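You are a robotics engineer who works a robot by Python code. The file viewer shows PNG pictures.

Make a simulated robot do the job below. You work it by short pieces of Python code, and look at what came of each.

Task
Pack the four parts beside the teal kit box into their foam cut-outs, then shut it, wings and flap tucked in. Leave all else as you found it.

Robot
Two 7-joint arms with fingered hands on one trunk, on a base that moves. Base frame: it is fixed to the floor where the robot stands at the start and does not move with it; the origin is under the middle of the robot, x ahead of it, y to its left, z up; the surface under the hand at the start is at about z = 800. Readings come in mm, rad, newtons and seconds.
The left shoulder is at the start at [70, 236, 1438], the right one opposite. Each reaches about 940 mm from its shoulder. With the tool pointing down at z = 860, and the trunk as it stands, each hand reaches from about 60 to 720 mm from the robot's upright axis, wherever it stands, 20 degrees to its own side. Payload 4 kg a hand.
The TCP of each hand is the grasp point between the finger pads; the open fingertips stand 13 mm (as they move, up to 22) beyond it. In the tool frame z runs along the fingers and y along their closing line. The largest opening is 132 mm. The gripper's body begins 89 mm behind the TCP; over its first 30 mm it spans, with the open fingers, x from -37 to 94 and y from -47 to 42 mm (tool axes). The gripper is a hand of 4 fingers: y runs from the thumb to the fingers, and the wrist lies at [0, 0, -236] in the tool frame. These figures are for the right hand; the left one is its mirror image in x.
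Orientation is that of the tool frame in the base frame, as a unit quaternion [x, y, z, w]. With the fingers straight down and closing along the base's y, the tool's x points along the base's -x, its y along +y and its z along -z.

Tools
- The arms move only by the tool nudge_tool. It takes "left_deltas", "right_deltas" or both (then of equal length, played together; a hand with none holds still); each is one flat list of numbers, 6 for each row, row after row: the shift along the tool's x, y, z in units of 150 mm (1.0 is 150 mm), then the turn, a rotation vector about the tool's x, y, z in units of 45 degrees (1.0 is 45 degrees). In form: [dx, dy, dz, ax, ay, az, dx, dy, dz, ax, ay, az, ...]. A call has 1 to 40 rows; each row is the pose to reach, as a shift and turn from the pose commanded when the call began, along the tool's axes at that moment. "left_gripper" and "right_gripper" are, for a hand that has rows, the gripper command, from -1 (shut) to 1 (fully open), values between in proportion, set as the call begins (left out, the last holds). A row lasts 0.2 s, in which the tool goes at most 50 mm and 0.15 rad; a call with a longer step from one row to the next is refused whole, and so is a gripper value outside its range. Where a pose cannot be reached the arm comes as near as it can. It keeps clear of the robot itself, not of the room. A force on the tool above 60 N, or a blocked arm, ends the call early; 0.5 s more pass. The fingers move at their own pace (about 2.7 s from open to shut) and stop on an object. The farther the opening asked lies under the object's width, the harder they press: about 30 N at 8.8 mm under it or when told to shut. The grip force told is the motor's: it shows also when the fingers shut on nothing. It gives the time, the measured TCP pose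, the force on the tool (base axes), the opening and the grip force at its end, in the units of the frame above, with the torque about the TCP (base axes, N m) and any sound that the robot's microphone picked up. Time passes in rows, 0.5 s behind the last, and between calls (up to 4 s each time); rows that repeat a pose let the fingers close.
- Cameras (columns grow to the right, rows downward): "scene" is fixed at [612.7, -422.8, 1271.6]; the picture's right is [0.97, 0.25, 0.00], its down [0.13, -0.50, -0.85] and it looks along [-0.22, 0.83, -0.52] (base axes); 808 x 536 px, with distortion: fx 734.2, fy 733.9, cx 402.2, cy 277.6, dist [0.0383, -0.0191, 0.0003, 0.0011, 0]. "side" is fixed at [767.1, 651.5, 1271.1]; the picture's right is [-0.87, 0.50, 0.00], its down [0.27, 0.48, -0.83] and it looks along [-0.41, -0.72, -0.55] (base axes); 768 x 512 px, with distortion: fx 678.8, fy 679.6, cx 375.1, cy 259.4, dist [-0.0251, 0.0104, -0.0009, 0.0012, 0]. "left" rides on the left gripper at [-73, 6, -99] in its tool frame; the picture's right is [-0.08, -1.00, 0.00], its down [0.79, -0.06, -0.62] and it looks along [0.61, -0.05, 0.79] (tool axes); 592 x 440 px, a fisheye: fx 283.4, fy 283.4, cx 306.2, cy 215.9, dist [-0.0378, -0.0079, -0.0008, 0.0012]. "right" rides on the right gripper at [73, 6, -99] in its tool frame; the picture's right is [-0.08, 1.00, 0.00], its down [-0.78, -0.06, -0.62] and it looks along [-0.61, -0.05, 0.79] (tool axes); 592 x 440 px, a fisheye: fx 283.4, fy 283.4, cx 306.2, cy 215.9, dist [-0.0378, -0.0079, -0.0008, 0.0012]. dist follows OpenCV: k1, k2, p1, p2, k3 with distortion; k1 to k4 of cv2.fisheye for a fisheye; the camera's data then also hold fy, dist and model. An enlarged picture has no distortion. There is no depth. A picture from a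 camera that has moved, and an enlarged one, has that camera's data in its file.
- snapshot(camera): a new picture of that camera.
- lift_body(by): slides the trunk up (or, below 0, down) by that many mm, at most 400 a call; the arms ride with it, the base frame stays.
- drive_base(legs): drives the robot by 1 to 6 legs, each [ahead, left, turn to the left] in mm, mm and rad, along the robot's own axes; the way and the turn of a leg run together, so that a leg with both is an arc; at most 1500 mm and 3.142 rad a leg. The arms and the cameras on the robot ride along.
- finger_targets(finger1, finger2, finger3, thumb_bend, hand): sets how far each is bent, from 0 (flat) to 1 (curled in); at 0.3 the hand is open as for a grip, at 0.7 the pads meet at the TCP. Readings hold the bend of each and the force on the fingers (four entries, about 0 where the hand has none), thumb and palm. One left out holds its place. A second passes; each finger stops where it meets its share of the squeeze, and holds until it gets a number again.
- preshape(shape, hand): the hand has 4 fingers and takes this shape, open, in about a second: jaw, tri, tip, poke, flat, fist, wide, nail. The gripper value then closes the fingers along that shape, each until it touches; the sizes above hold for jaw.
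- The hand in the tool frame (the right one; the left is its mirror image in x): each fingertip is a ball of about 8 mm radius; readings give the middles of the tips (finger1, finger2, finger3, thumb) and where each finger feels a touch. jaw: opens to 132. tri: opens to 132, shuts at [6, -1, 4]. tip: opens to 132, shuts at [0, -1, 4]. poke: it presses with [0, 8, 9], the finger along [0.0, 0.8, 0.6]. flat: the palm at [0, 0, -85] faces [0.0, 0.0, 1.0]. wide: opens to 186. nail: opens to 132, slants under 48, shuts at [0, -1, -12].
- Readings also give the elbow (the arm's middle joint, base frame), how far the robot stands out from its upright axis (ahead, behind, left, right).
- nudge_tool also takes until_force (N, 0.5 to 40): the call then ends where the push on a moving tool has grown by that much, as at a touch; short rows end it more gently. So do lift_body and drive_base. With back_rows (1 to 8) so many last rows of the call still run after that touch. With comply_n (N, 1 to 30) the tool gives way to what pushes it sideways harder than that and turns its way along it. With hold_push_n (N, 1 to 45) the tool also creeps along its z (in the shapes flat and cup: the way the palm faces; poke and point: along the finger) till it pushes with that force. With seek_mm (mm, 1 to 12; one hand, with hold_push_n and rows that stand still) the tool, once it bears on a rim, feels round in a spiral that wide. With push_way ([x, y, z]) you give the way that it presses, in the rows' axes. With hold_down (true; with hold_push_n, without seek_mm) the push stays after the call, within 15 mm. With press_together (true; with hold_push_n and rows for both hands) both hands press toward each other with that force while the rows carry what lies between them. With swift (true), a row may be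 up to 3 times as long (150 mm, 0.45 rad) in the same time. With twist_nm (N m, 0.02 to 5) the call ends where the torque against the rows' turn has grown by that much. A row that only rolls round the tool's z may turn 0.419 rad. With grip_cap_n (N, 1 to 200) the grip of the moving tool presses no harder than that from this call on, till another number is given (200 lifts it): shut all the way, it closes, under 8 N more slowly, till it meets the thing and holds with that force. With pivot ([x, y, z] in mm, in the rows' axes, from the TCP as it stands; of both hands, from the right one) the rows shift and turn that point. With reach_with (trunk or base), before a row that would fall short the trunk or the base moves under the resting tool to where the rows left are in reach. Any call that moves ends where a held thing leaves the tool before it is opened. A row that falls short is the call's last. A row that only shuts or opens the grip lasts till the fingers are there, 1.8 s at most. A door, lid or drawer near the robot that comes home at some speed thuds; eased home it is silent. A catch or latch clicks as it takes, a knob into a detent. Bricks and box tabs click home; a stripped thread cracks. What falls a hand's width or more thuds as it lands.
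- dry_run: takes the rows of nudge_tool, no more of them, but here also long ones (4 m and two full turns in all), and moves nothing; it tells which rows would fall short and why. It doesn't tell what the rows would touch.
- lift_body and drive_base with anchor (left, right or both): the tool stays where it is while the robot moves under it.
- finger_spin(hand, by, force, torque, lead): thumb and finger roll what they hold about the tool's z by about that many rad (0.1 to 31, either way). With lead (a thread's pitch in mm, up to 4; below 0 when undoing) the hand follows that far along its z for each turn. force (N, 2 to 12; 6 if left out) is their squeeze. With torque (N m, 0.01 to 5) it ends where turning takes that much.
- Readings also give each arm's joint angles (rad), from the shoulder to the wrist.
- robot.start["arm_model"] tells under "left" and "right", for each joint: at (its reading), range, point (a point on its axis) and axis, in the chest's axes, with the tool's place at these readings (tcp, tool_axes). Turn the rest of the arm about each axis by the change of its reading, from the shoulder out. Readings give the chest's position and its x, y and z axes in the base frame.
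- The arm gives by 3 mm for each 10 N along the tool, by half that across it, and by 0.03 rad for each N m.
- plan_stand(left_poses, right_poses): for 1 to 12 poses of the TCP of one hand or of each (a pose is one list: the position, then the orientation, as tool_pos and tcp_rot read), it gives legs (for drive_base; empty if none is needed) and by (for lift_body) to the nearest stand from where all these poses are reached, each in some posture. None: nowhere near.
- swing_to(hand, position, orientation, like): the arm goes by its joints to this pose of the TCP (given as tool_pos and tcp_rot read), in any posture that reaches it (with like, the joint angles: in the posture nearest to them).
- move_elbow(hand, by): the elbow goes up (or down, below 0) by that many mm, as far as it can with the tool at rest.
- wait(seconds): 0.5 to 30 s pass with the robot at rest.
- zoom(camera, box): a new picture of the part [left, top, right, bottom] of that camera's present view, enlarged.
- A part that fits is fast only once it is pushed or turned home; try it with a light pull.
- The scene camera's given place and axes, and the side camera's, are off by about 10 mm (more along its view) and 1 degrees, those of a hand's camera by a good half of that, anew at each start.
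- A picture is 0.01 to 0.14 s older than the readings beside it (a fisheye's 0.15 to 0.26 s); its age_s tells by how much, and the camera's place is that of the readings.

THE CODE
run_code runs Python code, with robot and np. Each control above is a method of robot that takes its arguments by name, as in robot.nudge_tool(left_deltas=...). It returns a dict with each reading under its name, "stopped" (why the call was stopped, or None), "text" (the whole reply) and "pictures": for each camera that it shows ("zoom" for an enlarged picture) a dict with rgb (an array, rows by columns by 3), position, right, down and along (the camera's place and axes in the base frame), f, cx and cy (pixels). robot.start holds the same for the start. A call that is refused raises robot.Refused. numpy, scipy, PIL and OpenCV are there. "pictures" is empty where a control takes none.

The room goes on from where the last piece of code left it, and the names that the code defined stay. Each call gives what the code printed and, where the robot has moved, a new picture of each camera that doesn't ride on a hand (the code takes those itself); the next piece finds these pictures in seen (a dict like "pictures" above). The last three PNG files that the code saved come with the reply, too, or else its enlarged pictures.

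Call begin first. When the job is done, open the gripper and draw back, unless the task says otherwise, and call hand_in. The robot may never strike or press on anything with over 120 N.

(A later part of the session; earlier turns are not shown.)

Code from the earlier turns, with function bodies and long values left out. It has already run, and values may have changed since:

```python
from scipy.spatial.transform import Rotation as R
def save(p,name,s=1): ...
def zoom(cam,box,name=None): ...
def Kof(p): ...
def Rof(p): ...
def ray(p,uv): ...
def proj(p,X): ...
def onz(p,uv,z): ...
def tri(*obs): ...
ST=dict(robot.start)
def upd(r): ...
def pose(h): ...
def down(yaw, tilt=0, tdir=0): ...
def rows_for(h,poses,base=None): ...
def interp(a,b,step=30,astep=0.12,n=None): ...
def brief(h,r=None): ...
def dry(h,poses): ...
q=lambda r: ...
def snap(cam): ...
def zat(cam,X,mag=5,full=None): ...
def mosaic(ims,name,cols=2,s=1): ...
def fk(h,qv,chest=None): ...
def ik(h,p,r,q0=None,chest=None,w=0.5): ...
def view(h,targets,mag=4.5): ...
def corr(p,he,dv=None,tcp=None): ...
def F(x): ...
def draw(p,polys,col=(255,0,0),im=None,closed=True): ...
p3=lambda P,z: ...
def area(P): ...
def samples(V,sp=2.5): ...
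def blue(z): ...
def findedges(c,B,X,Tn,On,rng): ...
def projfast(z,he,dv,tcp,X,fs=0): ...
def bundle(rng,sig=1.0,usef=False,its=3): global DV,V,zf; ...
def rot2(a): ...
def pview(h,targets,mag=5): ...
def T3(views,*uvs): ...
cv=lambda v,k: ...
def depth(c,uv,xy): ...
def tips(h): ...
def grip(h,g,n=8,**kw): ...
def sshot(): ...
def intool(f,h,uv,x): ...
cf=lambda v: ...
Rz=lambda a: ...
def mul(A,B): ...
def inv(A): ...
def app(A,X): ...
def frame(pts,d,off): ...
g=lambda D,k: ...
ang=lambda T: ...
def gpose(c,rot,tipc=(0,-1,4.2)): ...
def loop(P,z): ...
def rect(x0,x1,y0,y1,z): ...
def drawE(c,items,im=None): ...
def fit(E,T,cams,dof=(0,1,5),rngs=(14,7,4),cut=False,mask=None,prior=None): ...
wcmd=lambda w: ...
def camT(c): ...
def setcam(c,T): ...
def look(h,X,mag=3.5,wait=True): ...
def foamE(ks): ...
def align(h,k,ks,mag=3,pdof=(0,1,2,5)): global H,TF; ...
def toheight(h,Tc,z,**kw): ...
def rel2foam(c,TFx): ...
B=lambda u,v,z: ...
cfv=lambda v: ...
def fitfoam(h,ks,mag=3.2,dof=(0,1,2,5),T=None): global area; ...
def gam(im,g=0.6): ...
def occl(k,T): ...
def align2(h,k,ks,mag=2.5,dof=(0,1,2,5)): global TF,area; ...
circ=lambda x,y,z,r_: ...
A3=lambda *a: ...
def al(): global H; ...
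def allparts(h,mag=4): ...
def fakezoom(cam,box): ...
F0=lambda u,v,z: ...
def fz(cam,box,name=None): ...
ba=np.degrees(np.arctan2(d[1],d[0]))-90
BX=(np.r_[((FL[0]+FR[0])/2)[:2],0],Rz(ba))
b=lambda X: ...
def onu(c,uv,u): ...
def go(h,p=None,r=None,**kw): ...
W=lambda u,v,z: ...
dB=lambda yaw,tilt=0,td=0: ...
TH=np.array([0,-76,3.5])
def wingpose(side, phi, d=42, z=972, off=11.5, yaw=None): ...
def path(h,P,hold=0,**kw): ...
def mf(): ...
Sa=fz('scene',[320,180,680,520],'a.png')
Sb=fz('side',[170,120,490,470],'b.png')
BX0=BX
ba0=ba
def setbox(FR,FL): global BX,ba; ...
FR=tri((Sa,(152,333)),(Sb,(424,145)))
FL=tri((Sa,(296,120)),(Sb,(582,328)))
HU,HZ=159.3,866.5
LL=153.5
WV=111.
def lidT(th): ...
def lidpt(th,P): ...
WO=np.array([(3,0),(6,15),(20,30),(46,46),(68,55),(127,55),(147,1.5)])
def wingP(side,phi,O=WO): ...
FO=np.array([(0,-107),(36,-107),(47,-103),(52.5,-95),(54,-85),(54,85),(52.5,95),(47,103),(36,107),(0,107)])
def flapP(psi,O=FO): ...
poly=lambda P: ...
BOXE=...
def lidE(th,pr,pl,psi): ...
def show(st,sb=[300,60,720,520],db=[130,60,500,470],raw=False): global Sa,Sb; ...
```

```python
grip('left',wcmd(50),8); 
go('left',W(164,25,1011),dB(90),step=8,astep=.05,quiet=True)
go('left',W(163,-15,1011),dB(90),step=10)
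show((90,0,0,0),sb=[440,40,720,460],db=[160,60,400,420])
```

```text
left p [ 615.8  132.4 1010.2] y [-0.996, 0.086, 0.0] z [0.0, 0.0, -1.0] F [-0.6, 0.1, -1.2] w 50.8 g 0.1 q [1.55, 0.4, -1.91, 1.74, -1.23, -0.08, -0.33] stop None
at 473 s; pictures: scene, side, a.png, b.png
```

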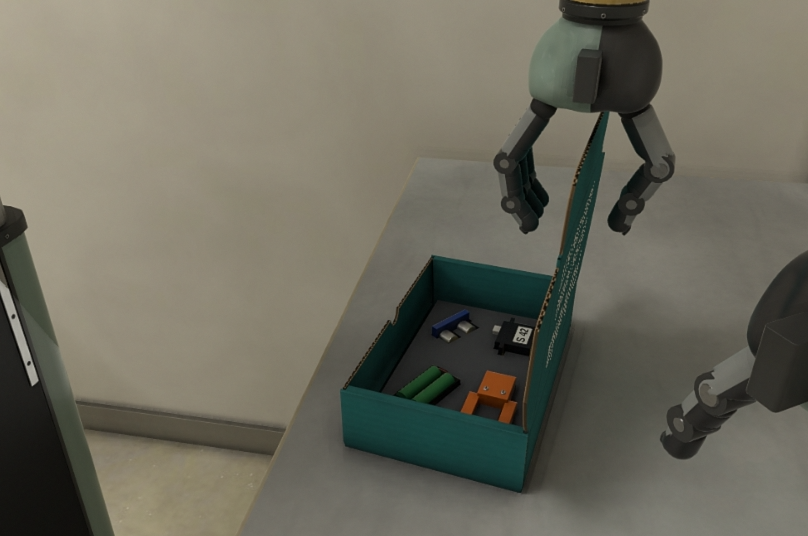

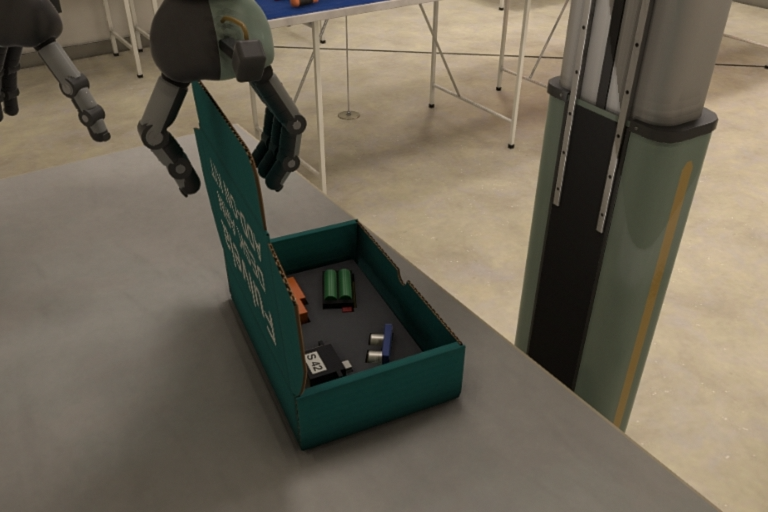

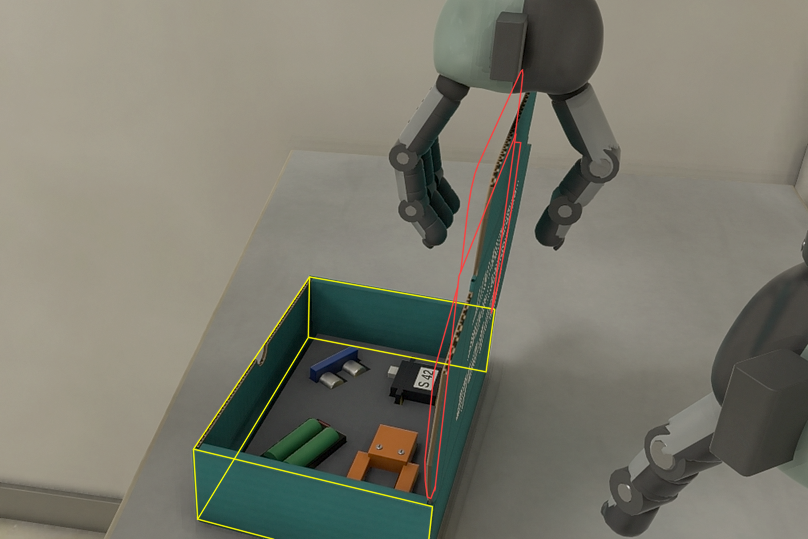

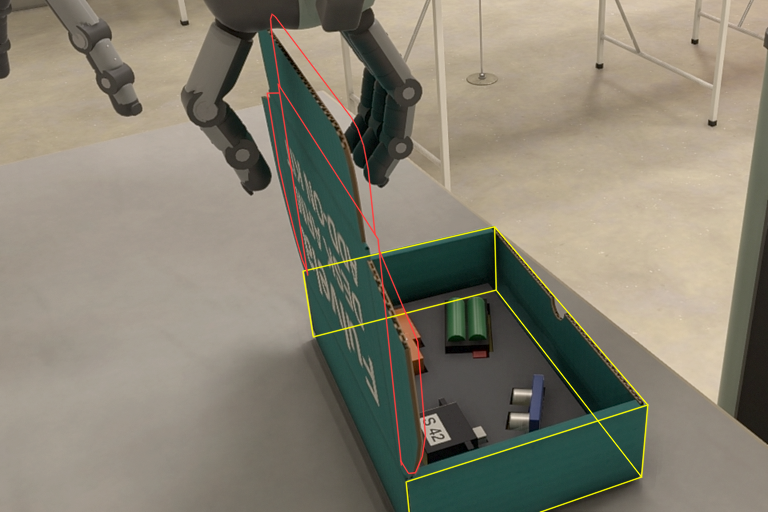

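```python
grip('left',-1,8,grip_cap_n=28); tips('left'); print(mf())
pc=b(pose('left')[0]); print(pc)
cen=app(BX,[80,0,0]); cen0=app(BX0,[80,0,0])
BXt=(A3(cen[0]+4,cen0[1],0)-Rz(ba0).apply([80,0,0]),Rz(ba0))
go('left',app(BXt,pc),down(90+ba0),step=2,astep=.015,until_force=8); print(mf()); tips('left')
BX=BXt; ba=ba0
show((92,0,0,0))
```

```text
bend [0.71, 0.71, 0.71, 0.69] w 0.2 tips [[-22.4, 5.6, 4.8], [0.0, 6.1, 5.2], [23.0, 6.1, 4.0], [0.7, -9.5, 2.8]] ff [9.6, 7.8, 6.5, 0.1, 23.5, 0.0] g 28.3 jaw
{'left': [-0.48, -0.07, 0.08], 'right': [-0.02, -0.33, -0.21]}
[ 162.6  -13.8 1009.8]
left p [ 624.1  136.4 1010.9] y [-0.998, -0.058, -0.006] z [0.006, 0.0, -1.0] F [-0.1, 1.5, 0.1] w 0.3 g 28.3 q [1.53, 0.41, -1.89, 1.72, -1.24, -0.09, -0.21] stop None
{'left': [-0.64, 0.93, 0.1], 'right': [-0.33, -0.18, 0.17]}
  bend [0.72, 0.71, 0.7, 0.69] w 0.3 tips [[-22.7, 3.1, 4.5], [0.0, 6.1, 5.2], [23.2, 6.8, 4.2], [0.7, -9.5, 2.8]] ff [7.7, 7.8, 10.8, 0.0, 25.8, 0.0] g 27.8 jaw
at 483 s; pictures: scene, side, a.png, b.png
```

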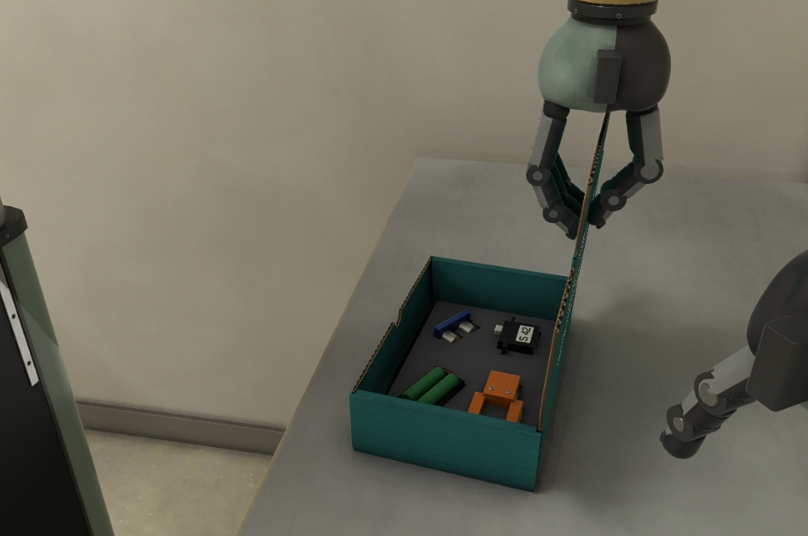

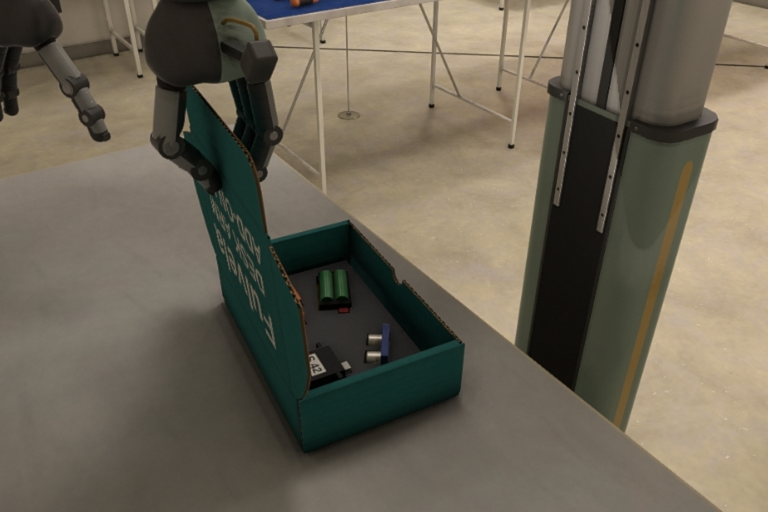

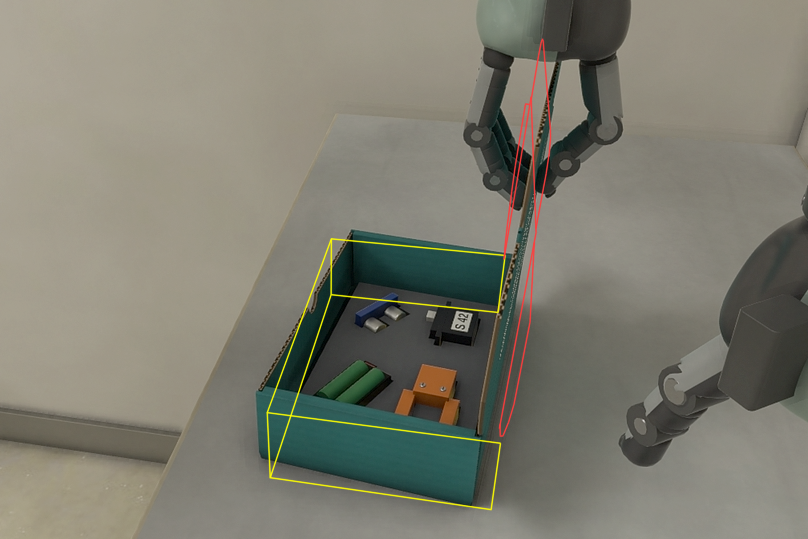

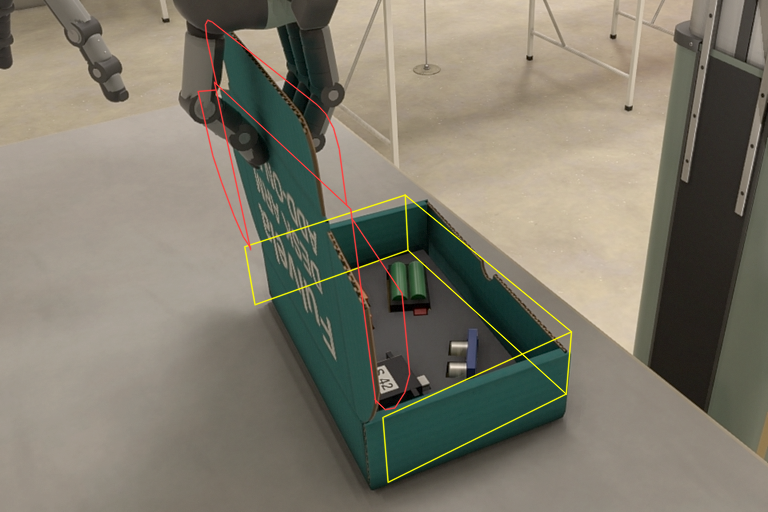

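```python
def track(rngs=(22,12,6,4)):
    global BX,ba
    ca=fz('scene',[310,220,630,530]); cb=fz('side',[180,190,490,470]); ca['nm']='scene'; cb['nm']='side'
    def m(c,Wp,u):
        q_=app(inv(BX),Wp); s=-1 if c['nm']=='scene' else 1
        return (s*q_[:,1]>112)|((q_[:,2]>862)&(q_[:,0]<70))|((s>0)&(q_[:,0]>150)&(q_[:,2]<803))
    C=(A3(80,0,0),R.identity()); E=[(a-C[0],b_-C[0]) for a,b_ in BOXE]
    T=fit(E,mul(BX,C),[ca,cb],(0,1,5),rngs,mask=m); BX=mul(T,inv(C)); ba=ang(BX)
    print('box',BX[0][:2],ba,'centre moved',(app(BX,[80,0,0])-app(BX0,[80,0,0]))[:2])
setbox(onz(Sa,(258,391),864),onz(Sa,(351,230),864)); track()
for i in range(2):
    go('left',pose('left')[0]+[0,-4,0],Rz(min(6,ba0-ba))*pose('left')[1],step=2,astep=.015,until_force=8); track((30,16,8,4))
    if abs(ba-ba0)<1: break
tips('left'); show((92,0,0,0))
```

```text
BX [459.5 159.1   0. ] -2.64 centre moved [-7.4 11.2  0. ]
   fit [539.  154.7   0. ] [-2.73, 0.0, -0.0] inl 811 / 2280 med 0.99
box [459.1 158.5] -2.73 centre moved [-7.9 10.4]
left p [ 623.3  131.7 1010.1] y [-0.986, -0.165, -0.007] z [0.007, 0.002, -1.0] F [-0.9, 0.4, 0.2] w 0.8 g 28.3 q [1.52, 0.4, -1.88, 1.71, -1.25, -0.1, -0.1] stop None
   fit [538.5 140.    0. ] [3.06, 0.0, -0.0] inl 803 / 2280 med 0.57
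box [458.6 135.7] 3.06 centre moved [-8.4 -4.3]
  bend [0.72, 0.71, 0.7, 0.69] w 0.8 tips [[-22.5, 1.5, 4.1], [0.0, 6.1, 5.2], [23.2, 6.8, 4.2], [0.7, -9.5, 2.8]] ff [7.8, 7.8, 11.3, 0.0, 26.1, 0.0] g 28.3 jaw
at 484 s; pictures: scene, side, a.png, b.png
```

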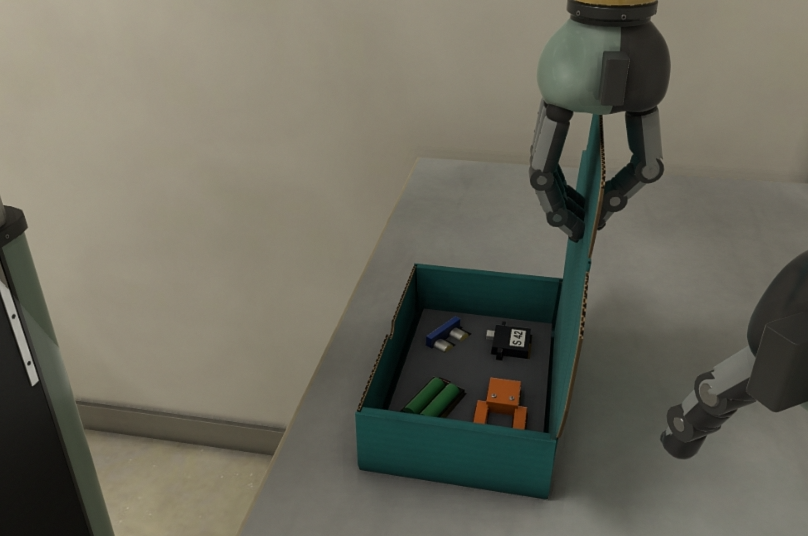

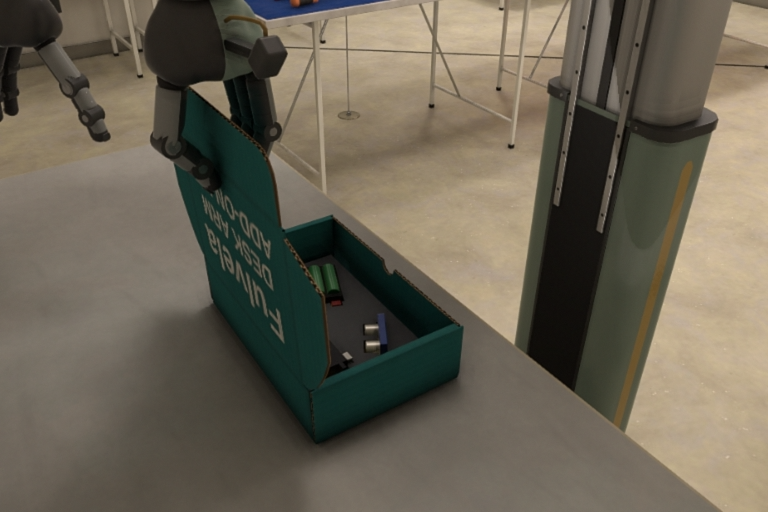

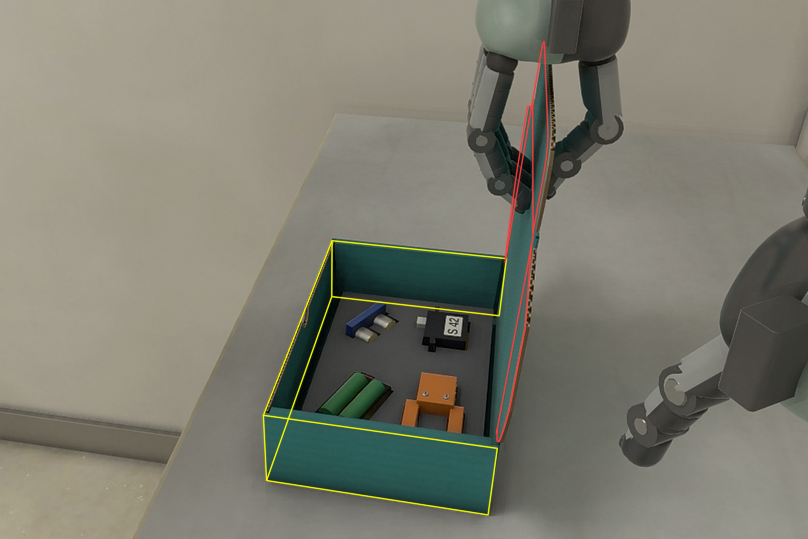

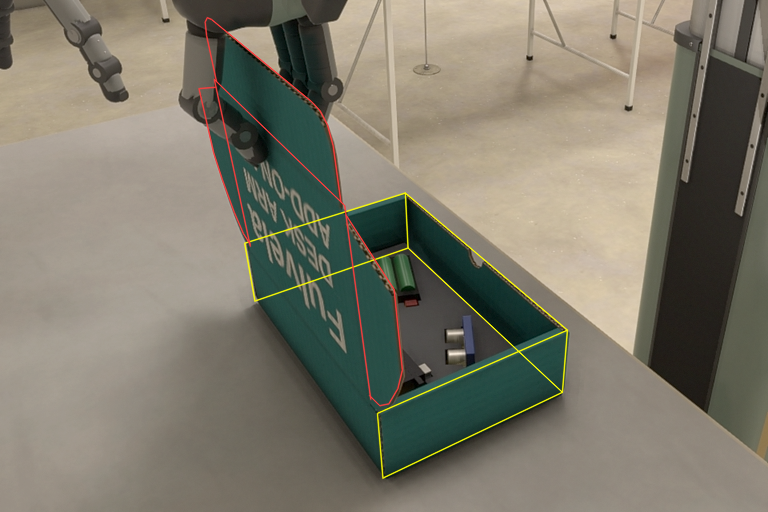

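```python
go('left',None,dB(93),astep=.015,quiet=True)
r=upd(robot.nudge_tool(left_deltas=[0.]*6*8,hold_push_n=12,hold_down=True)); print(r['stopped']); brief('left'); print(mf())
pc=b(app(pose('left'),[0,-1,4])); TH_=90+np.degrees(np.arctan2(pc[0]-HU,pc[2]-HZ)); print('lid',TH_)
def wingpose(side,phi,d=43,rr=105,off=11.5,yaw=None,th=None):
    th=TH_ if th is None else th; a=np.radians(phi)
    P=wingP(side,phi,(rr,d))[0]+off*np.array([0,side*np.sin(a),-np.cos(a)]); t=lidpt(th,P)[0]
    y=225-0.5*phi if yaw is None else yaw
    r=dB(y if side<0 else 180-y); return W(*t)-r.apply(TH),r
go('right',*wingpose(-1,0,off=30),step=20,quiet=True)
go('right',*wingpose(-1,0),step=4,until_force=4,quiet=True); print(mf())
for a0,a1 in((0,15),(15,30)):
    r=path('right',[wingpose(-1,a) for a in np.linspace(a0,a1,4)[1:]],until_force=7); print(a1,r['stopped'],mf(),ST['right_finger forces'],ST['left_finger forces'])
track((10,6,4)); show((TH_,30,0,0))
```

```text
None
left p [ 623.8  131.2 1009.8] y [-0.994, -0.11, -0.003] z [0.003, -0.003, -1.0] F [0.3, 2.6, 13.3] w 0.9 g 28.6 q [1.52, 0.4, -1.88, 1.7, -1.25, -0.09, -0.17] stop None
{'left': [-0.17, 1.47, 13.0], 'right': [0.11, 0.12, 0.17]}
lid 92.63921312994823
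{'left': [0.09, 1.01, 12.48], 'right': [-0.07, -0.09, 0.03]}
15 None {'left': [-1.82, 1.09, 13.16], 'right': [2.14, -0.11, 0.0]} [0.0, 0.0, 0.0, 0.1, 2.4, 0.1] [11.7, 9.3, 9.8, 0.0, 28.4, 0.1]
30 None {'left': [-2.3, 0.84, 10.94], 'right': [2.41, -1.22, 0.27]} [0.1, 0.0, 0.0, 0.0, 2.7, 0.0] [11.0, 10.1, 9.2, 0.0, 28.1, 0.0]
   fit [539.  142.2   0. ] [2.64, 0.0, -0.0] inl 846 / 2280 med 0.79
box [459.1 138.5] 2.64 centre moved [-7.8 -2.1]
at 499 s; pictures: scene, side, a.png, b.png
```

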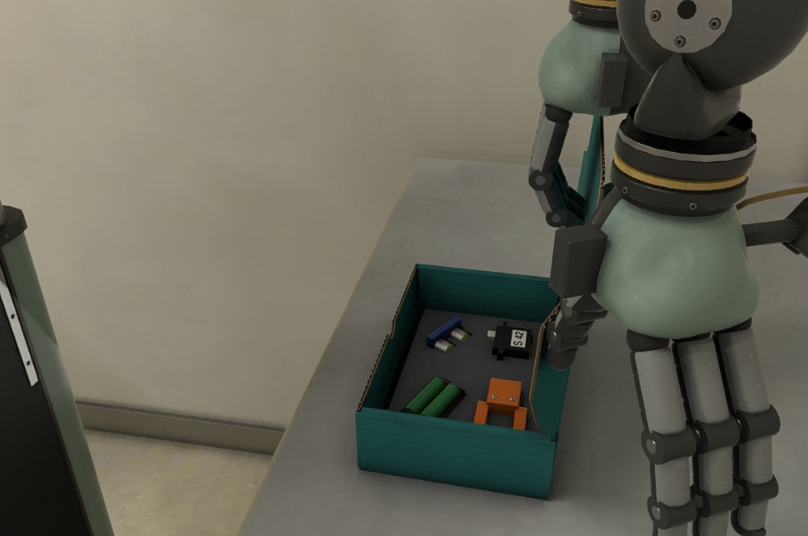

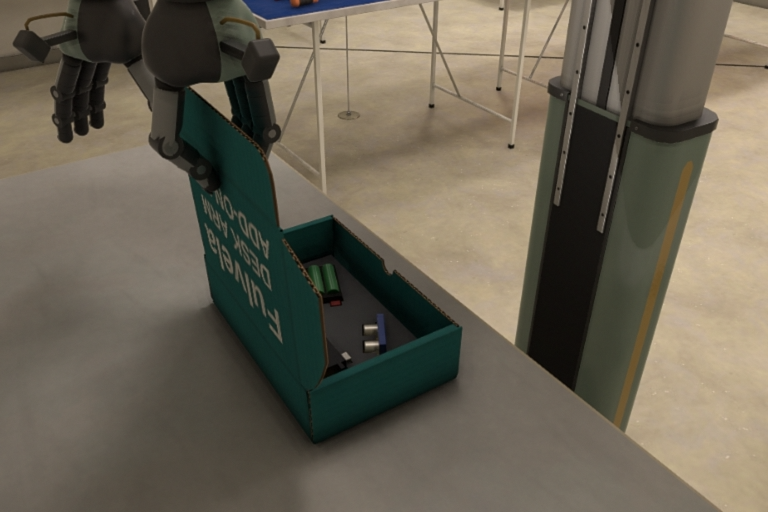

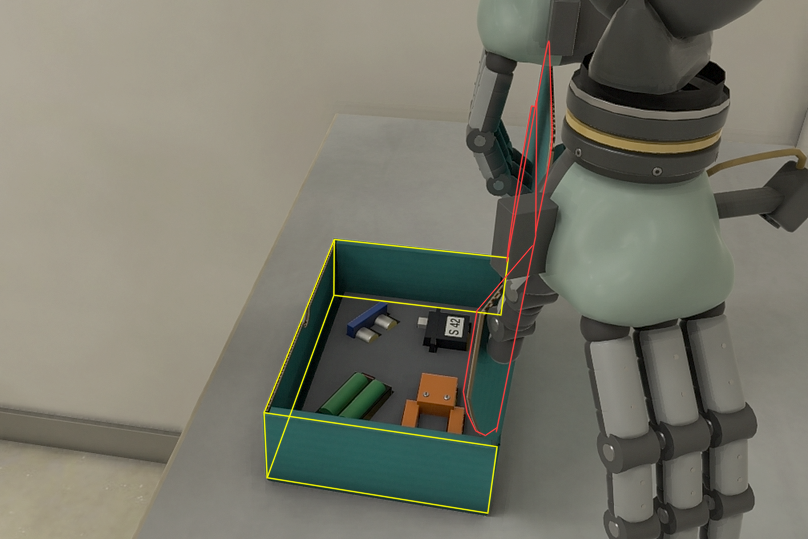

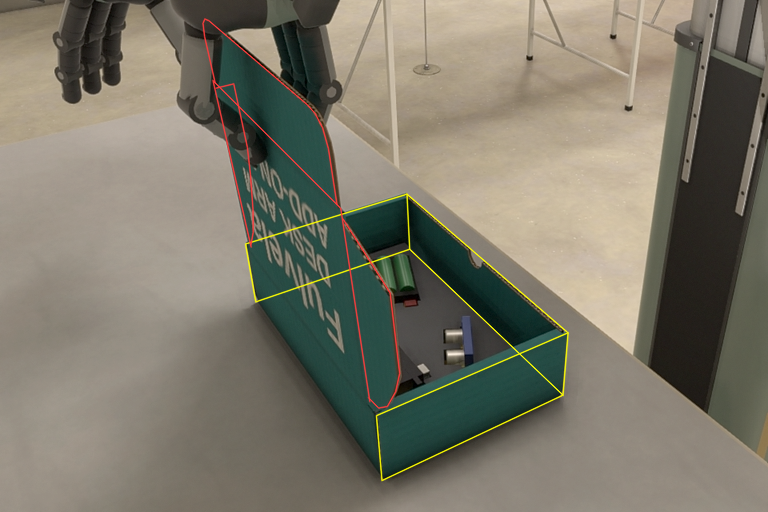

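```python
BX=(A3(458.6,135.7,0),Rz(3.06)); ba=3.06
for a0,a1 in((30,55),(55,80),(80,100)):
    r=path('right',[wingpose(-1,a) for a in np.linspace(a0,a1,6)[1:]],until_force=7); print(a1,r['stopped'],mf(),ST['right_finger forces'])
c100=look('left',W(135,-111,990),3)
for a in(90,80,70,60,50):
    r=path('right',[wingpose(-1,a+5),wingpose(-1,a)],hold=2); print(a,ST['right_finger forces'][4])
go('right',*wingpose(-1,50,off=60),step=15,quiet=True)
go('right',W(250,-300,985),dB(215),quiet=True)
show((TH_,70,0,0))
```

```text
55 None {'left': [-1.49, 1.74, 12.74], 'right': [2.2, -1.54, -0.33]} [0.0, 0.0, 0.0, 0.0, 2.3, 0.0]
80 None {'left': [-0.45, 1.68, 12.33], 'right': [0.83, -1.73, -0.44]} [0.0, 0.0, 0.1, 0.1, 2.0, 0.0]
100 None {'left': [-0.09, 1.78, 12.1], 'right': [0.11, -2.24, -0.15]} [0.0, 0.0, 0.0, 0.0, 2.2, 0.0]
90 1.4
80 0.6
70 0.2
60 0.0
50 0.0
at 516 s; pictures: scene, side, a.png, b.png
```

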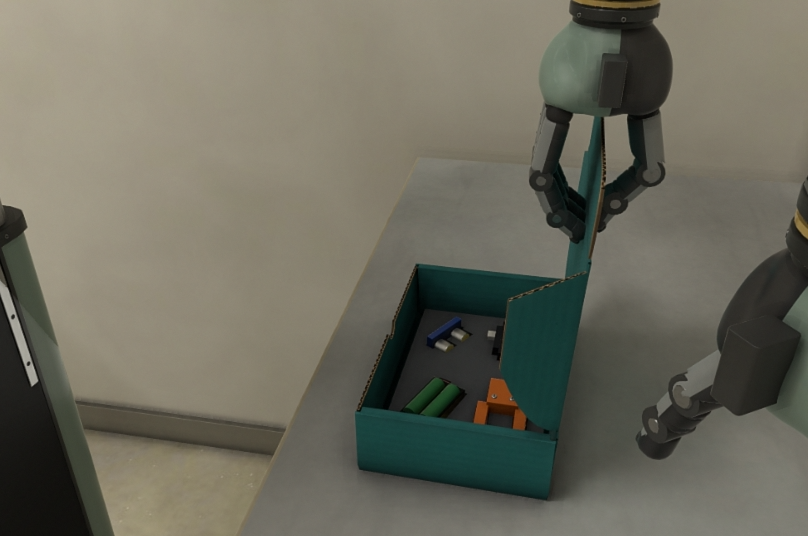

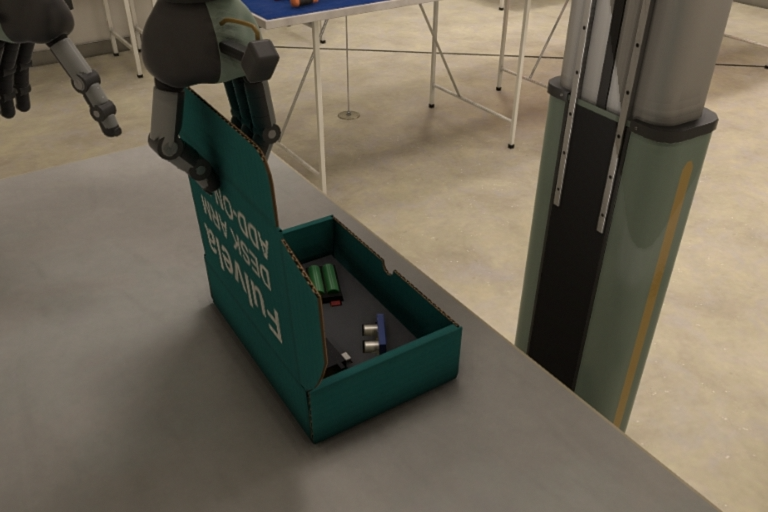

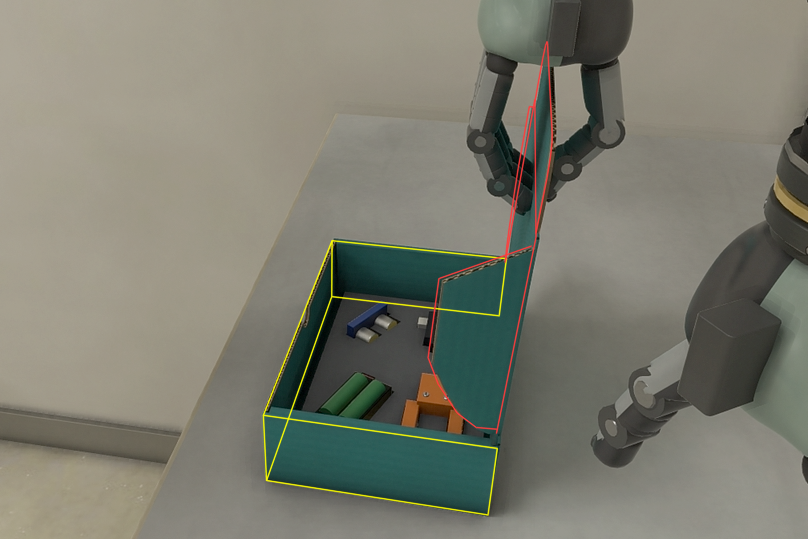

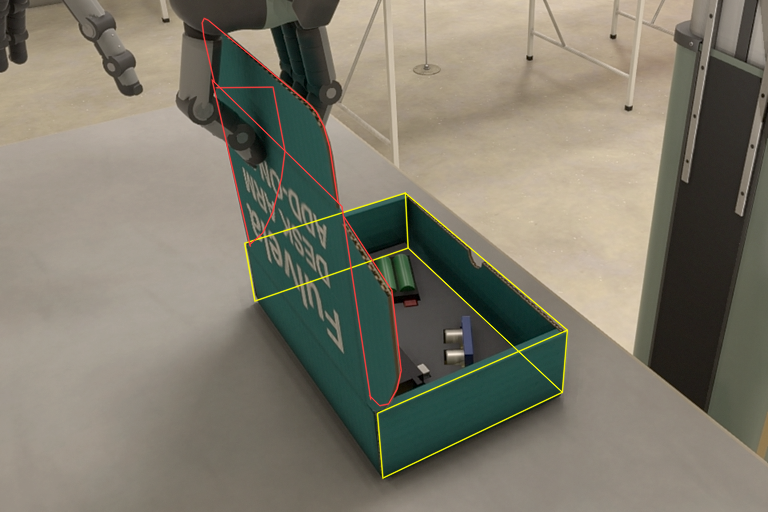

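```python
def solve_phi(c,uv,side,th,O=(127,55)):
    ph=np.arange(0,150,.5); e=[np.linalg.norm(proj(c,app(BX,lidpt(th,wingP(side,a,O))))-uv) for a in ph]; return ph[np.argmin(e)],round(min(e),1)
print(solve_phi(Sa,(440,281),-1,TH_))
go('right',*wingpose(-1,55,off=40),step=25,quiet=True); go('right',*wingpose(-1,60),step=8,quiet=True)
r=path('right',[wingpose(-1,a) for a in np.linspace(60,122,14)[1:]],until_force=7); print(r['stopped'],mf(),ST['right_finger forces']); brief('right')
for a in(110,100,90,85,80,75):
    r=path('right',[wingpose(-1,a+3),wingpose(-1,a)],hold=2); print(a,ST['right_finger forces'][4])
go('right',*wingpose(-1,75,off=50),step=15,quiet=True)
cR=look('right',W(135,-111,960),2.5); save(drawE(cR,[(BOXE,BX,(255,255,0)),(lidE(TH_,88,0,0),BX,(255,60,60))],gam(cR['rgb'])),'r.png',1.3)
go('right',W(250,-300,985),dB(215),quiet=True)
show((TH_,88,0,0))
```

```text
(np.float64(66.5), np.float64(0.2))
None {'left': [0.65, 1.89, 12.01], 'right': [-0.76, -2.49, -0.34]} [0.1, 0.1, 0.0, 0.0, 2.5, 0.0]
right p [568.  -30.8 977.5] y [-0.227, -0.974, 0.0] z [-0.002, 0.0, -1.0] F [-0.8, -1.6, -0.6] w 130.9 g 0.0 q [1.5, 0.35, -1.96, 1.82, -1.18, -0.17, -1.46] stop None
110 1.1
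100 0.8
90 0.3
85 0.0
80 0.0
75 0.1
at 533 s; pictures: scene, side, r.png, a.png, b.png
```

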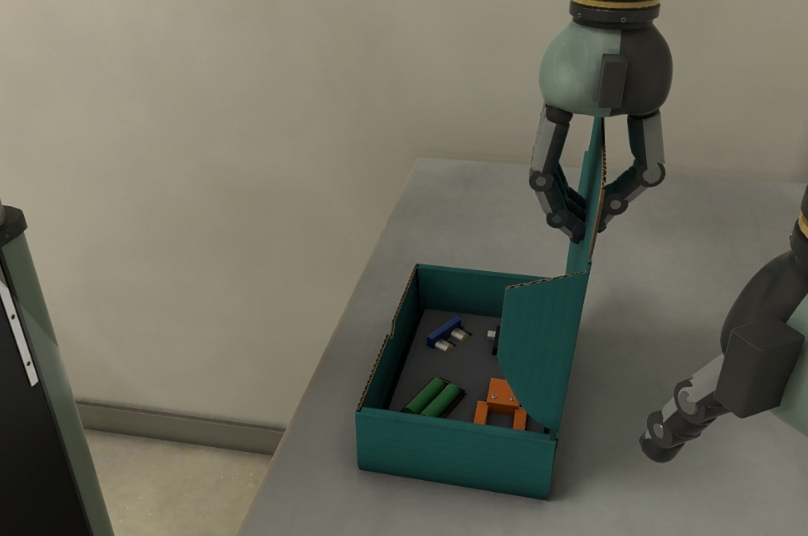

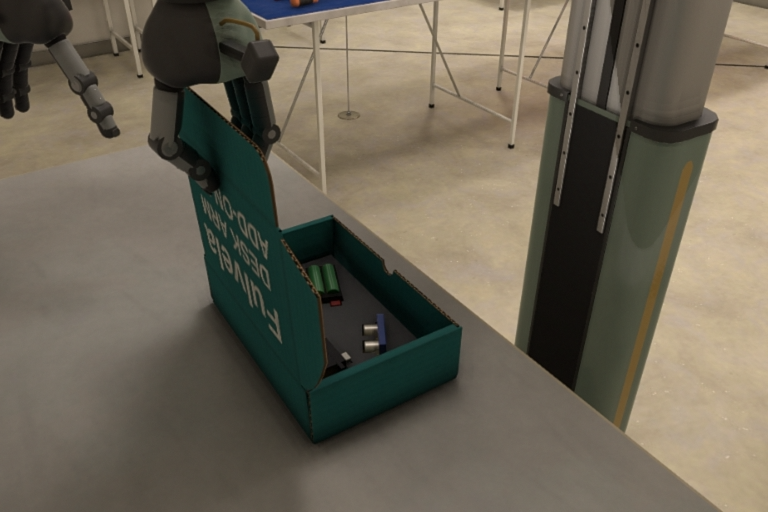

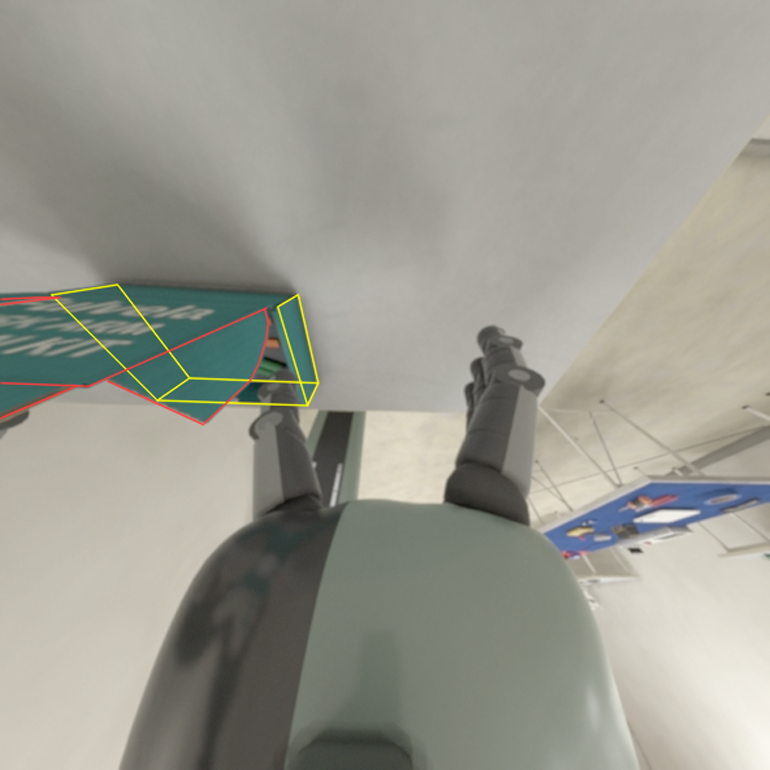

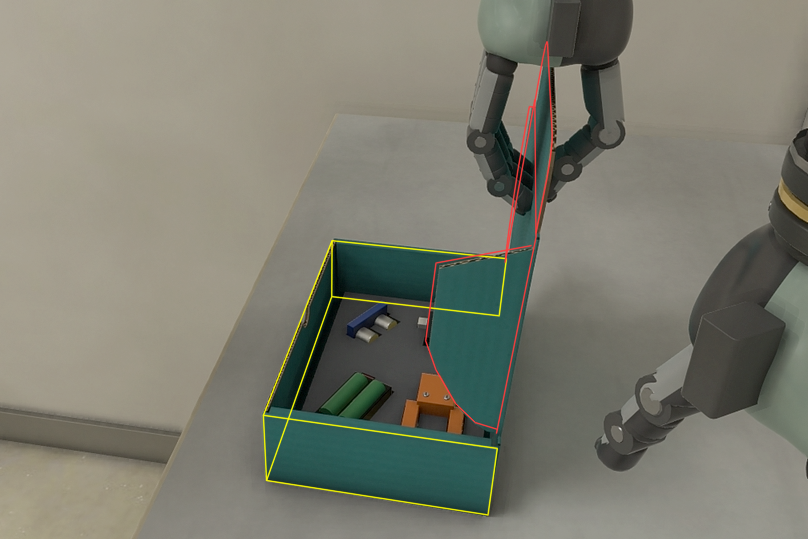

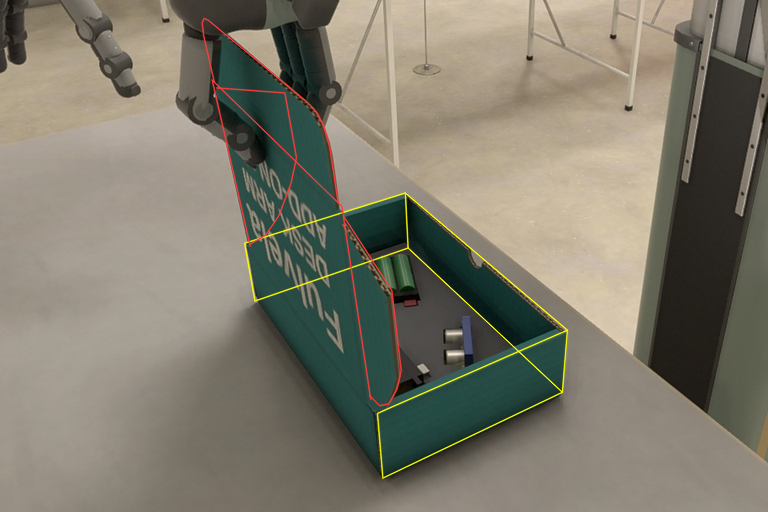

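```python
print(solve_phi(Sa,(437,266),-1,TH_))
go('left',pose('left')[0]+[0,0,3],step=1,quiet=True); print(mf())
grip('left',wcmd(55),8)
go('left',pose('left')[0]+[0,0,30],dB(90),step=10,quiet=True)
go('left',W(165,290,1041),dB(90),step=25,until_force=4)
go('left',W(200,330,1000),dB(20),grip=1,quiet=True)
go('right',W(200,-290,1048),dB(150),grip=wcmd(55),quiet=True)
go('right',W(165,-230,1048),dB(90),quiet=True)
show((TH_,85,0,0))
```

```text
(np.float64(84.0), np.float64(1.6))
{'left': [-0.16, 0.46, 3.89], 'right': [-0.0, -0.01, -0.1]}
left p [ 609.2  433.5 1042.9] y [-0.999, -0.054, -0.003] z [0.003, 0.0, -1.0] F [0.5, -0.4, 0.5] w 54.5 g 0.0 q [1.71, 1.1, -2.05, 1.8, -1.2, -0.02, -0.84] stop None
at 560 s; pictures: scene, side, a.png, b.png
```

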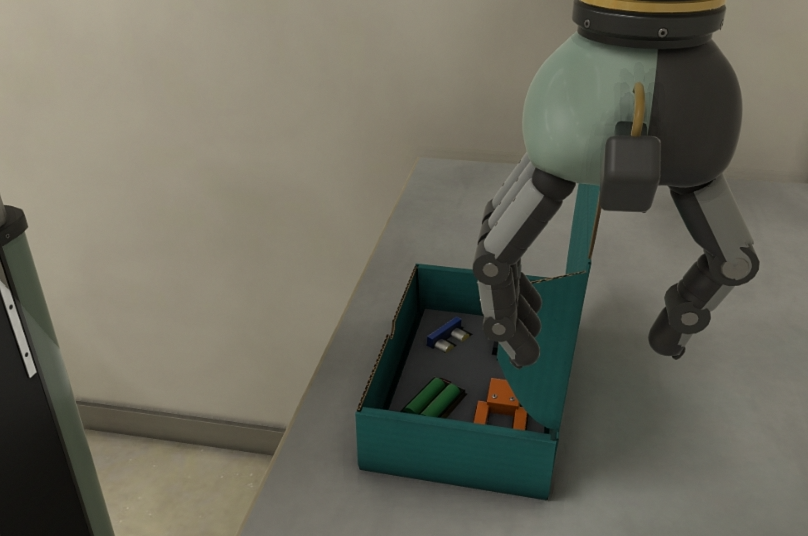

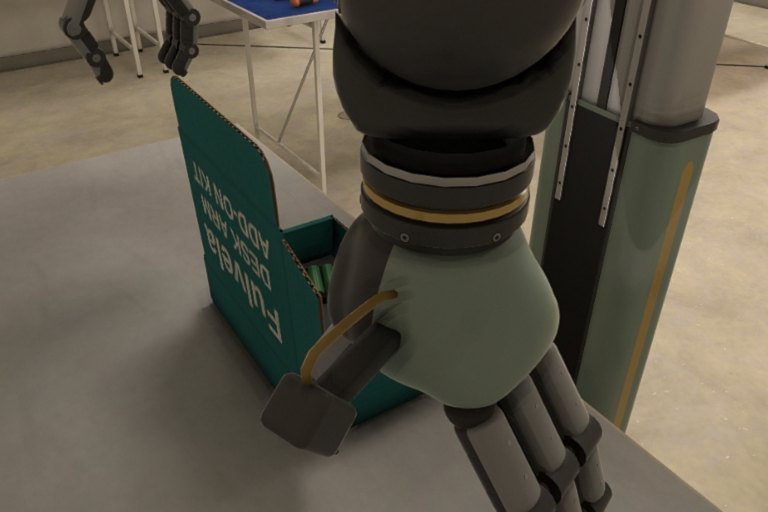

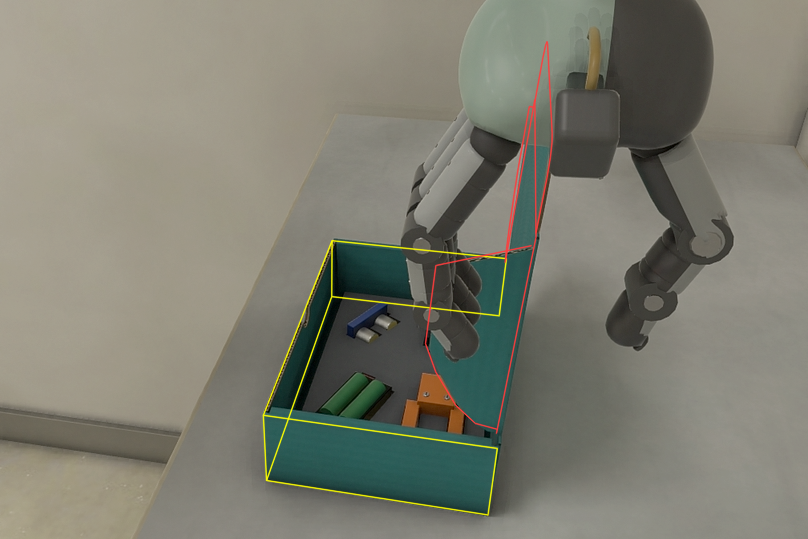

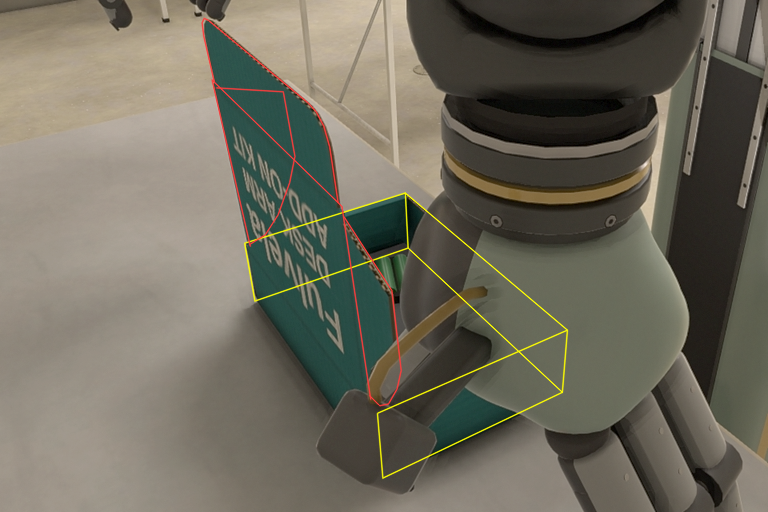

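```python
go('right',W(165,5,1048),dB(90),step=20,until_force=4,quiet=True)
go('right',W(164.5,5,1011),dB(90),step=10,until_force=4)
grip('right',-1,8,grip_cap_n=28); tips('right')
r=upd(robot.nudge_tool(right_deltas=[0.]*6*8,hold_push_n=12,hold_down=True)); print(r['stopped'],mf())
pc=b(app(pose('right'),[0,-1,4])); TH_=90+np.degrees(np.arctan2(pc[0]-HU,pc[2]-HZ)); print('lid',TH_)
wl=lambda a,**k:wingpose(1,a,yaw=205-0.36*a,**k)
p,r=wl(0,off=32); go('left',p+BX[1].apply([0,50,0]),r,step=20,quiet=True); go('left',p,r,step=15,until_force=4)
go('left',*wl(0),step=4,until_force=4,quiet=True)
for a0,a1 in((0,25),(25,60)):
    r=path('left',[wl(a) for a in np.linspace(a0,a1,7)[1:]],until_force=7); print(a1,r['stopped'],mf(),ST['left_finger forces'])
show((TH_,85,60,0))
```

```text
right p [ 622.7  148.2 1008.8] y [-0.999, -0.054, 0.003] z [-0.003, 0.003, -1.0] F [0.3, -0.3, -0.3] w 54.4 g 0.0 q [1.53, -0.18, -2.01, 1.23, -1.14, 0.11, -0.18] stop None
  bend [0.71, 0.71, 0.71, 0.69] w 0.4 tips [[23.4, 6.1, 4.5], [0.0, 6.0, 4.8], [-22.8, 5.7, 5.3], [0.6, -8.7, 2.8]] ff [8.6, 8.4, 7.6, 0.1, 24.1, 0.0] g 27.8 jaw
None {'left': [-0.25, 0.2, 0.06], 'right': [-0.05, -2.08, 11.72]}
lid 92.55493239418371
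left p [673.1 370.8 972.3] y [0.375, 0.927, 0.0] z [0.002, -0.0, -1.0] F [0.2, 0.4, 0.3] w 132.2 g 0.1 q [1.56, 0.76, -2.15, 1.48, -0.98, 0.04, -2.79] stop None
25 None {'left': [2.84, 1.65, 0.86], 'right': [-2.3, -1.45, 12.14]} [0.0, 0.0, 0.0, 0.0, 3.1, 0.0]
60 None {'left': [1.1, 2.32, 0.5], 'right': [-1.47, -1.13, 11.27]} [0.0, 0.0, 0.1, 0.0, 2.3, 0.0]
at 594 s; pictures: scene, side, a.png, b.png
```

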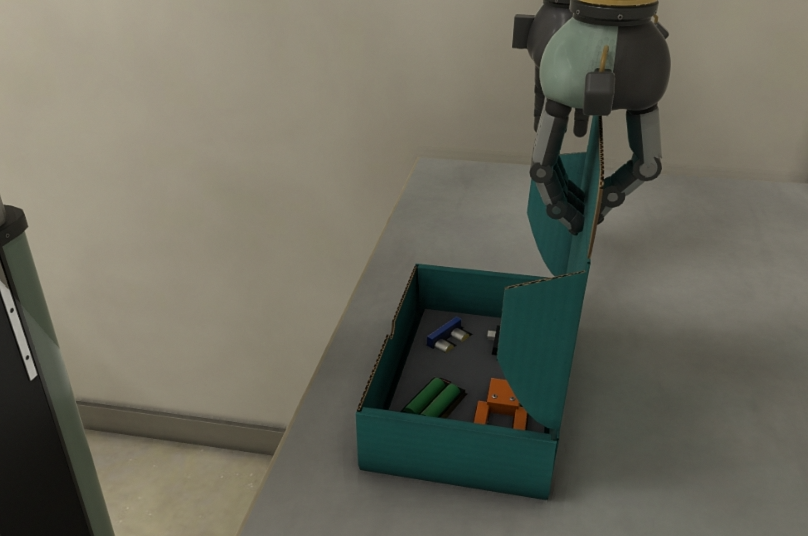

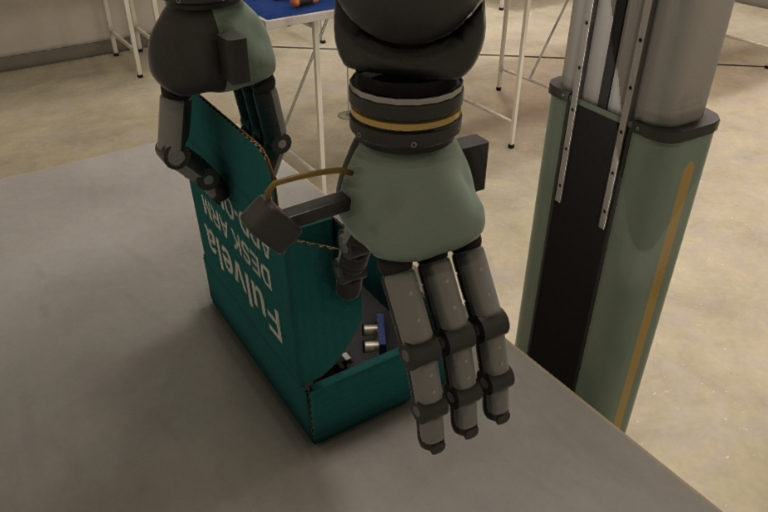

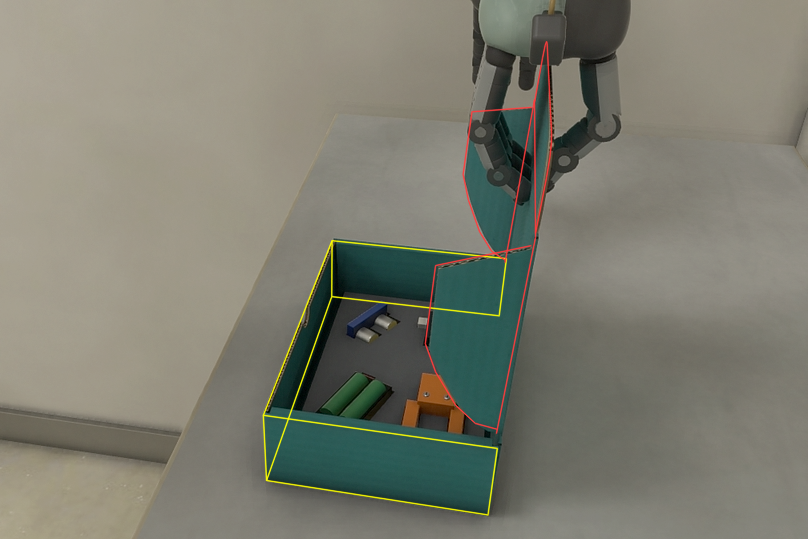

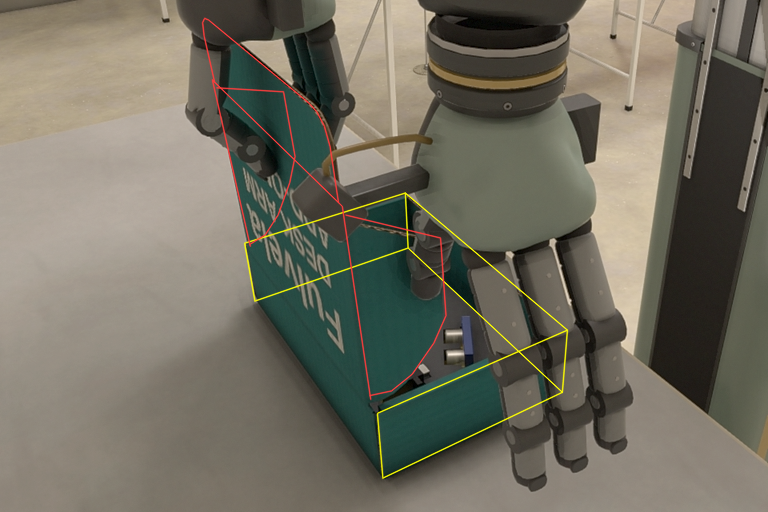

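```python
r=path('left',[wl(a) for a in np.linspace(60,119,13)[1:]],until_force=7); print(r['stopped'],mf(),ST['left_finger forces'])
for a in(105,95,88,83,78,72):
    r=path('left',[wl(a+3),wl(a)],hold=2); print(a,ST['left_finger forces'][4])
go('left',*wl(72,off=50),step=15,quiet=True)
go('left',W(-20,300,1000),dB(20),quiet=True)
show((TH_,85,82,0))
cW=look('right',W(135,111,990),3); save(drawE(cW,[(BOXE,BX,(255,255,0)),(lidE(TH_,85,82,0),BX,(255,60,60))],gam(cW['rgb'])),'r.png',1.3)
```

```text
None {'left': [-0.61, 2.33, 0.18], 'right': [-0.02, -1.17, 10.81]} [0.0, 0.1, 0.1, 0.0, 2.1, 0.0]
105 1.2
95 0.5
88 0.4
83 0.2
78 0.1
72 0.0
at 609 s; pictures: scene, side, a.png, b.png, r.png
```

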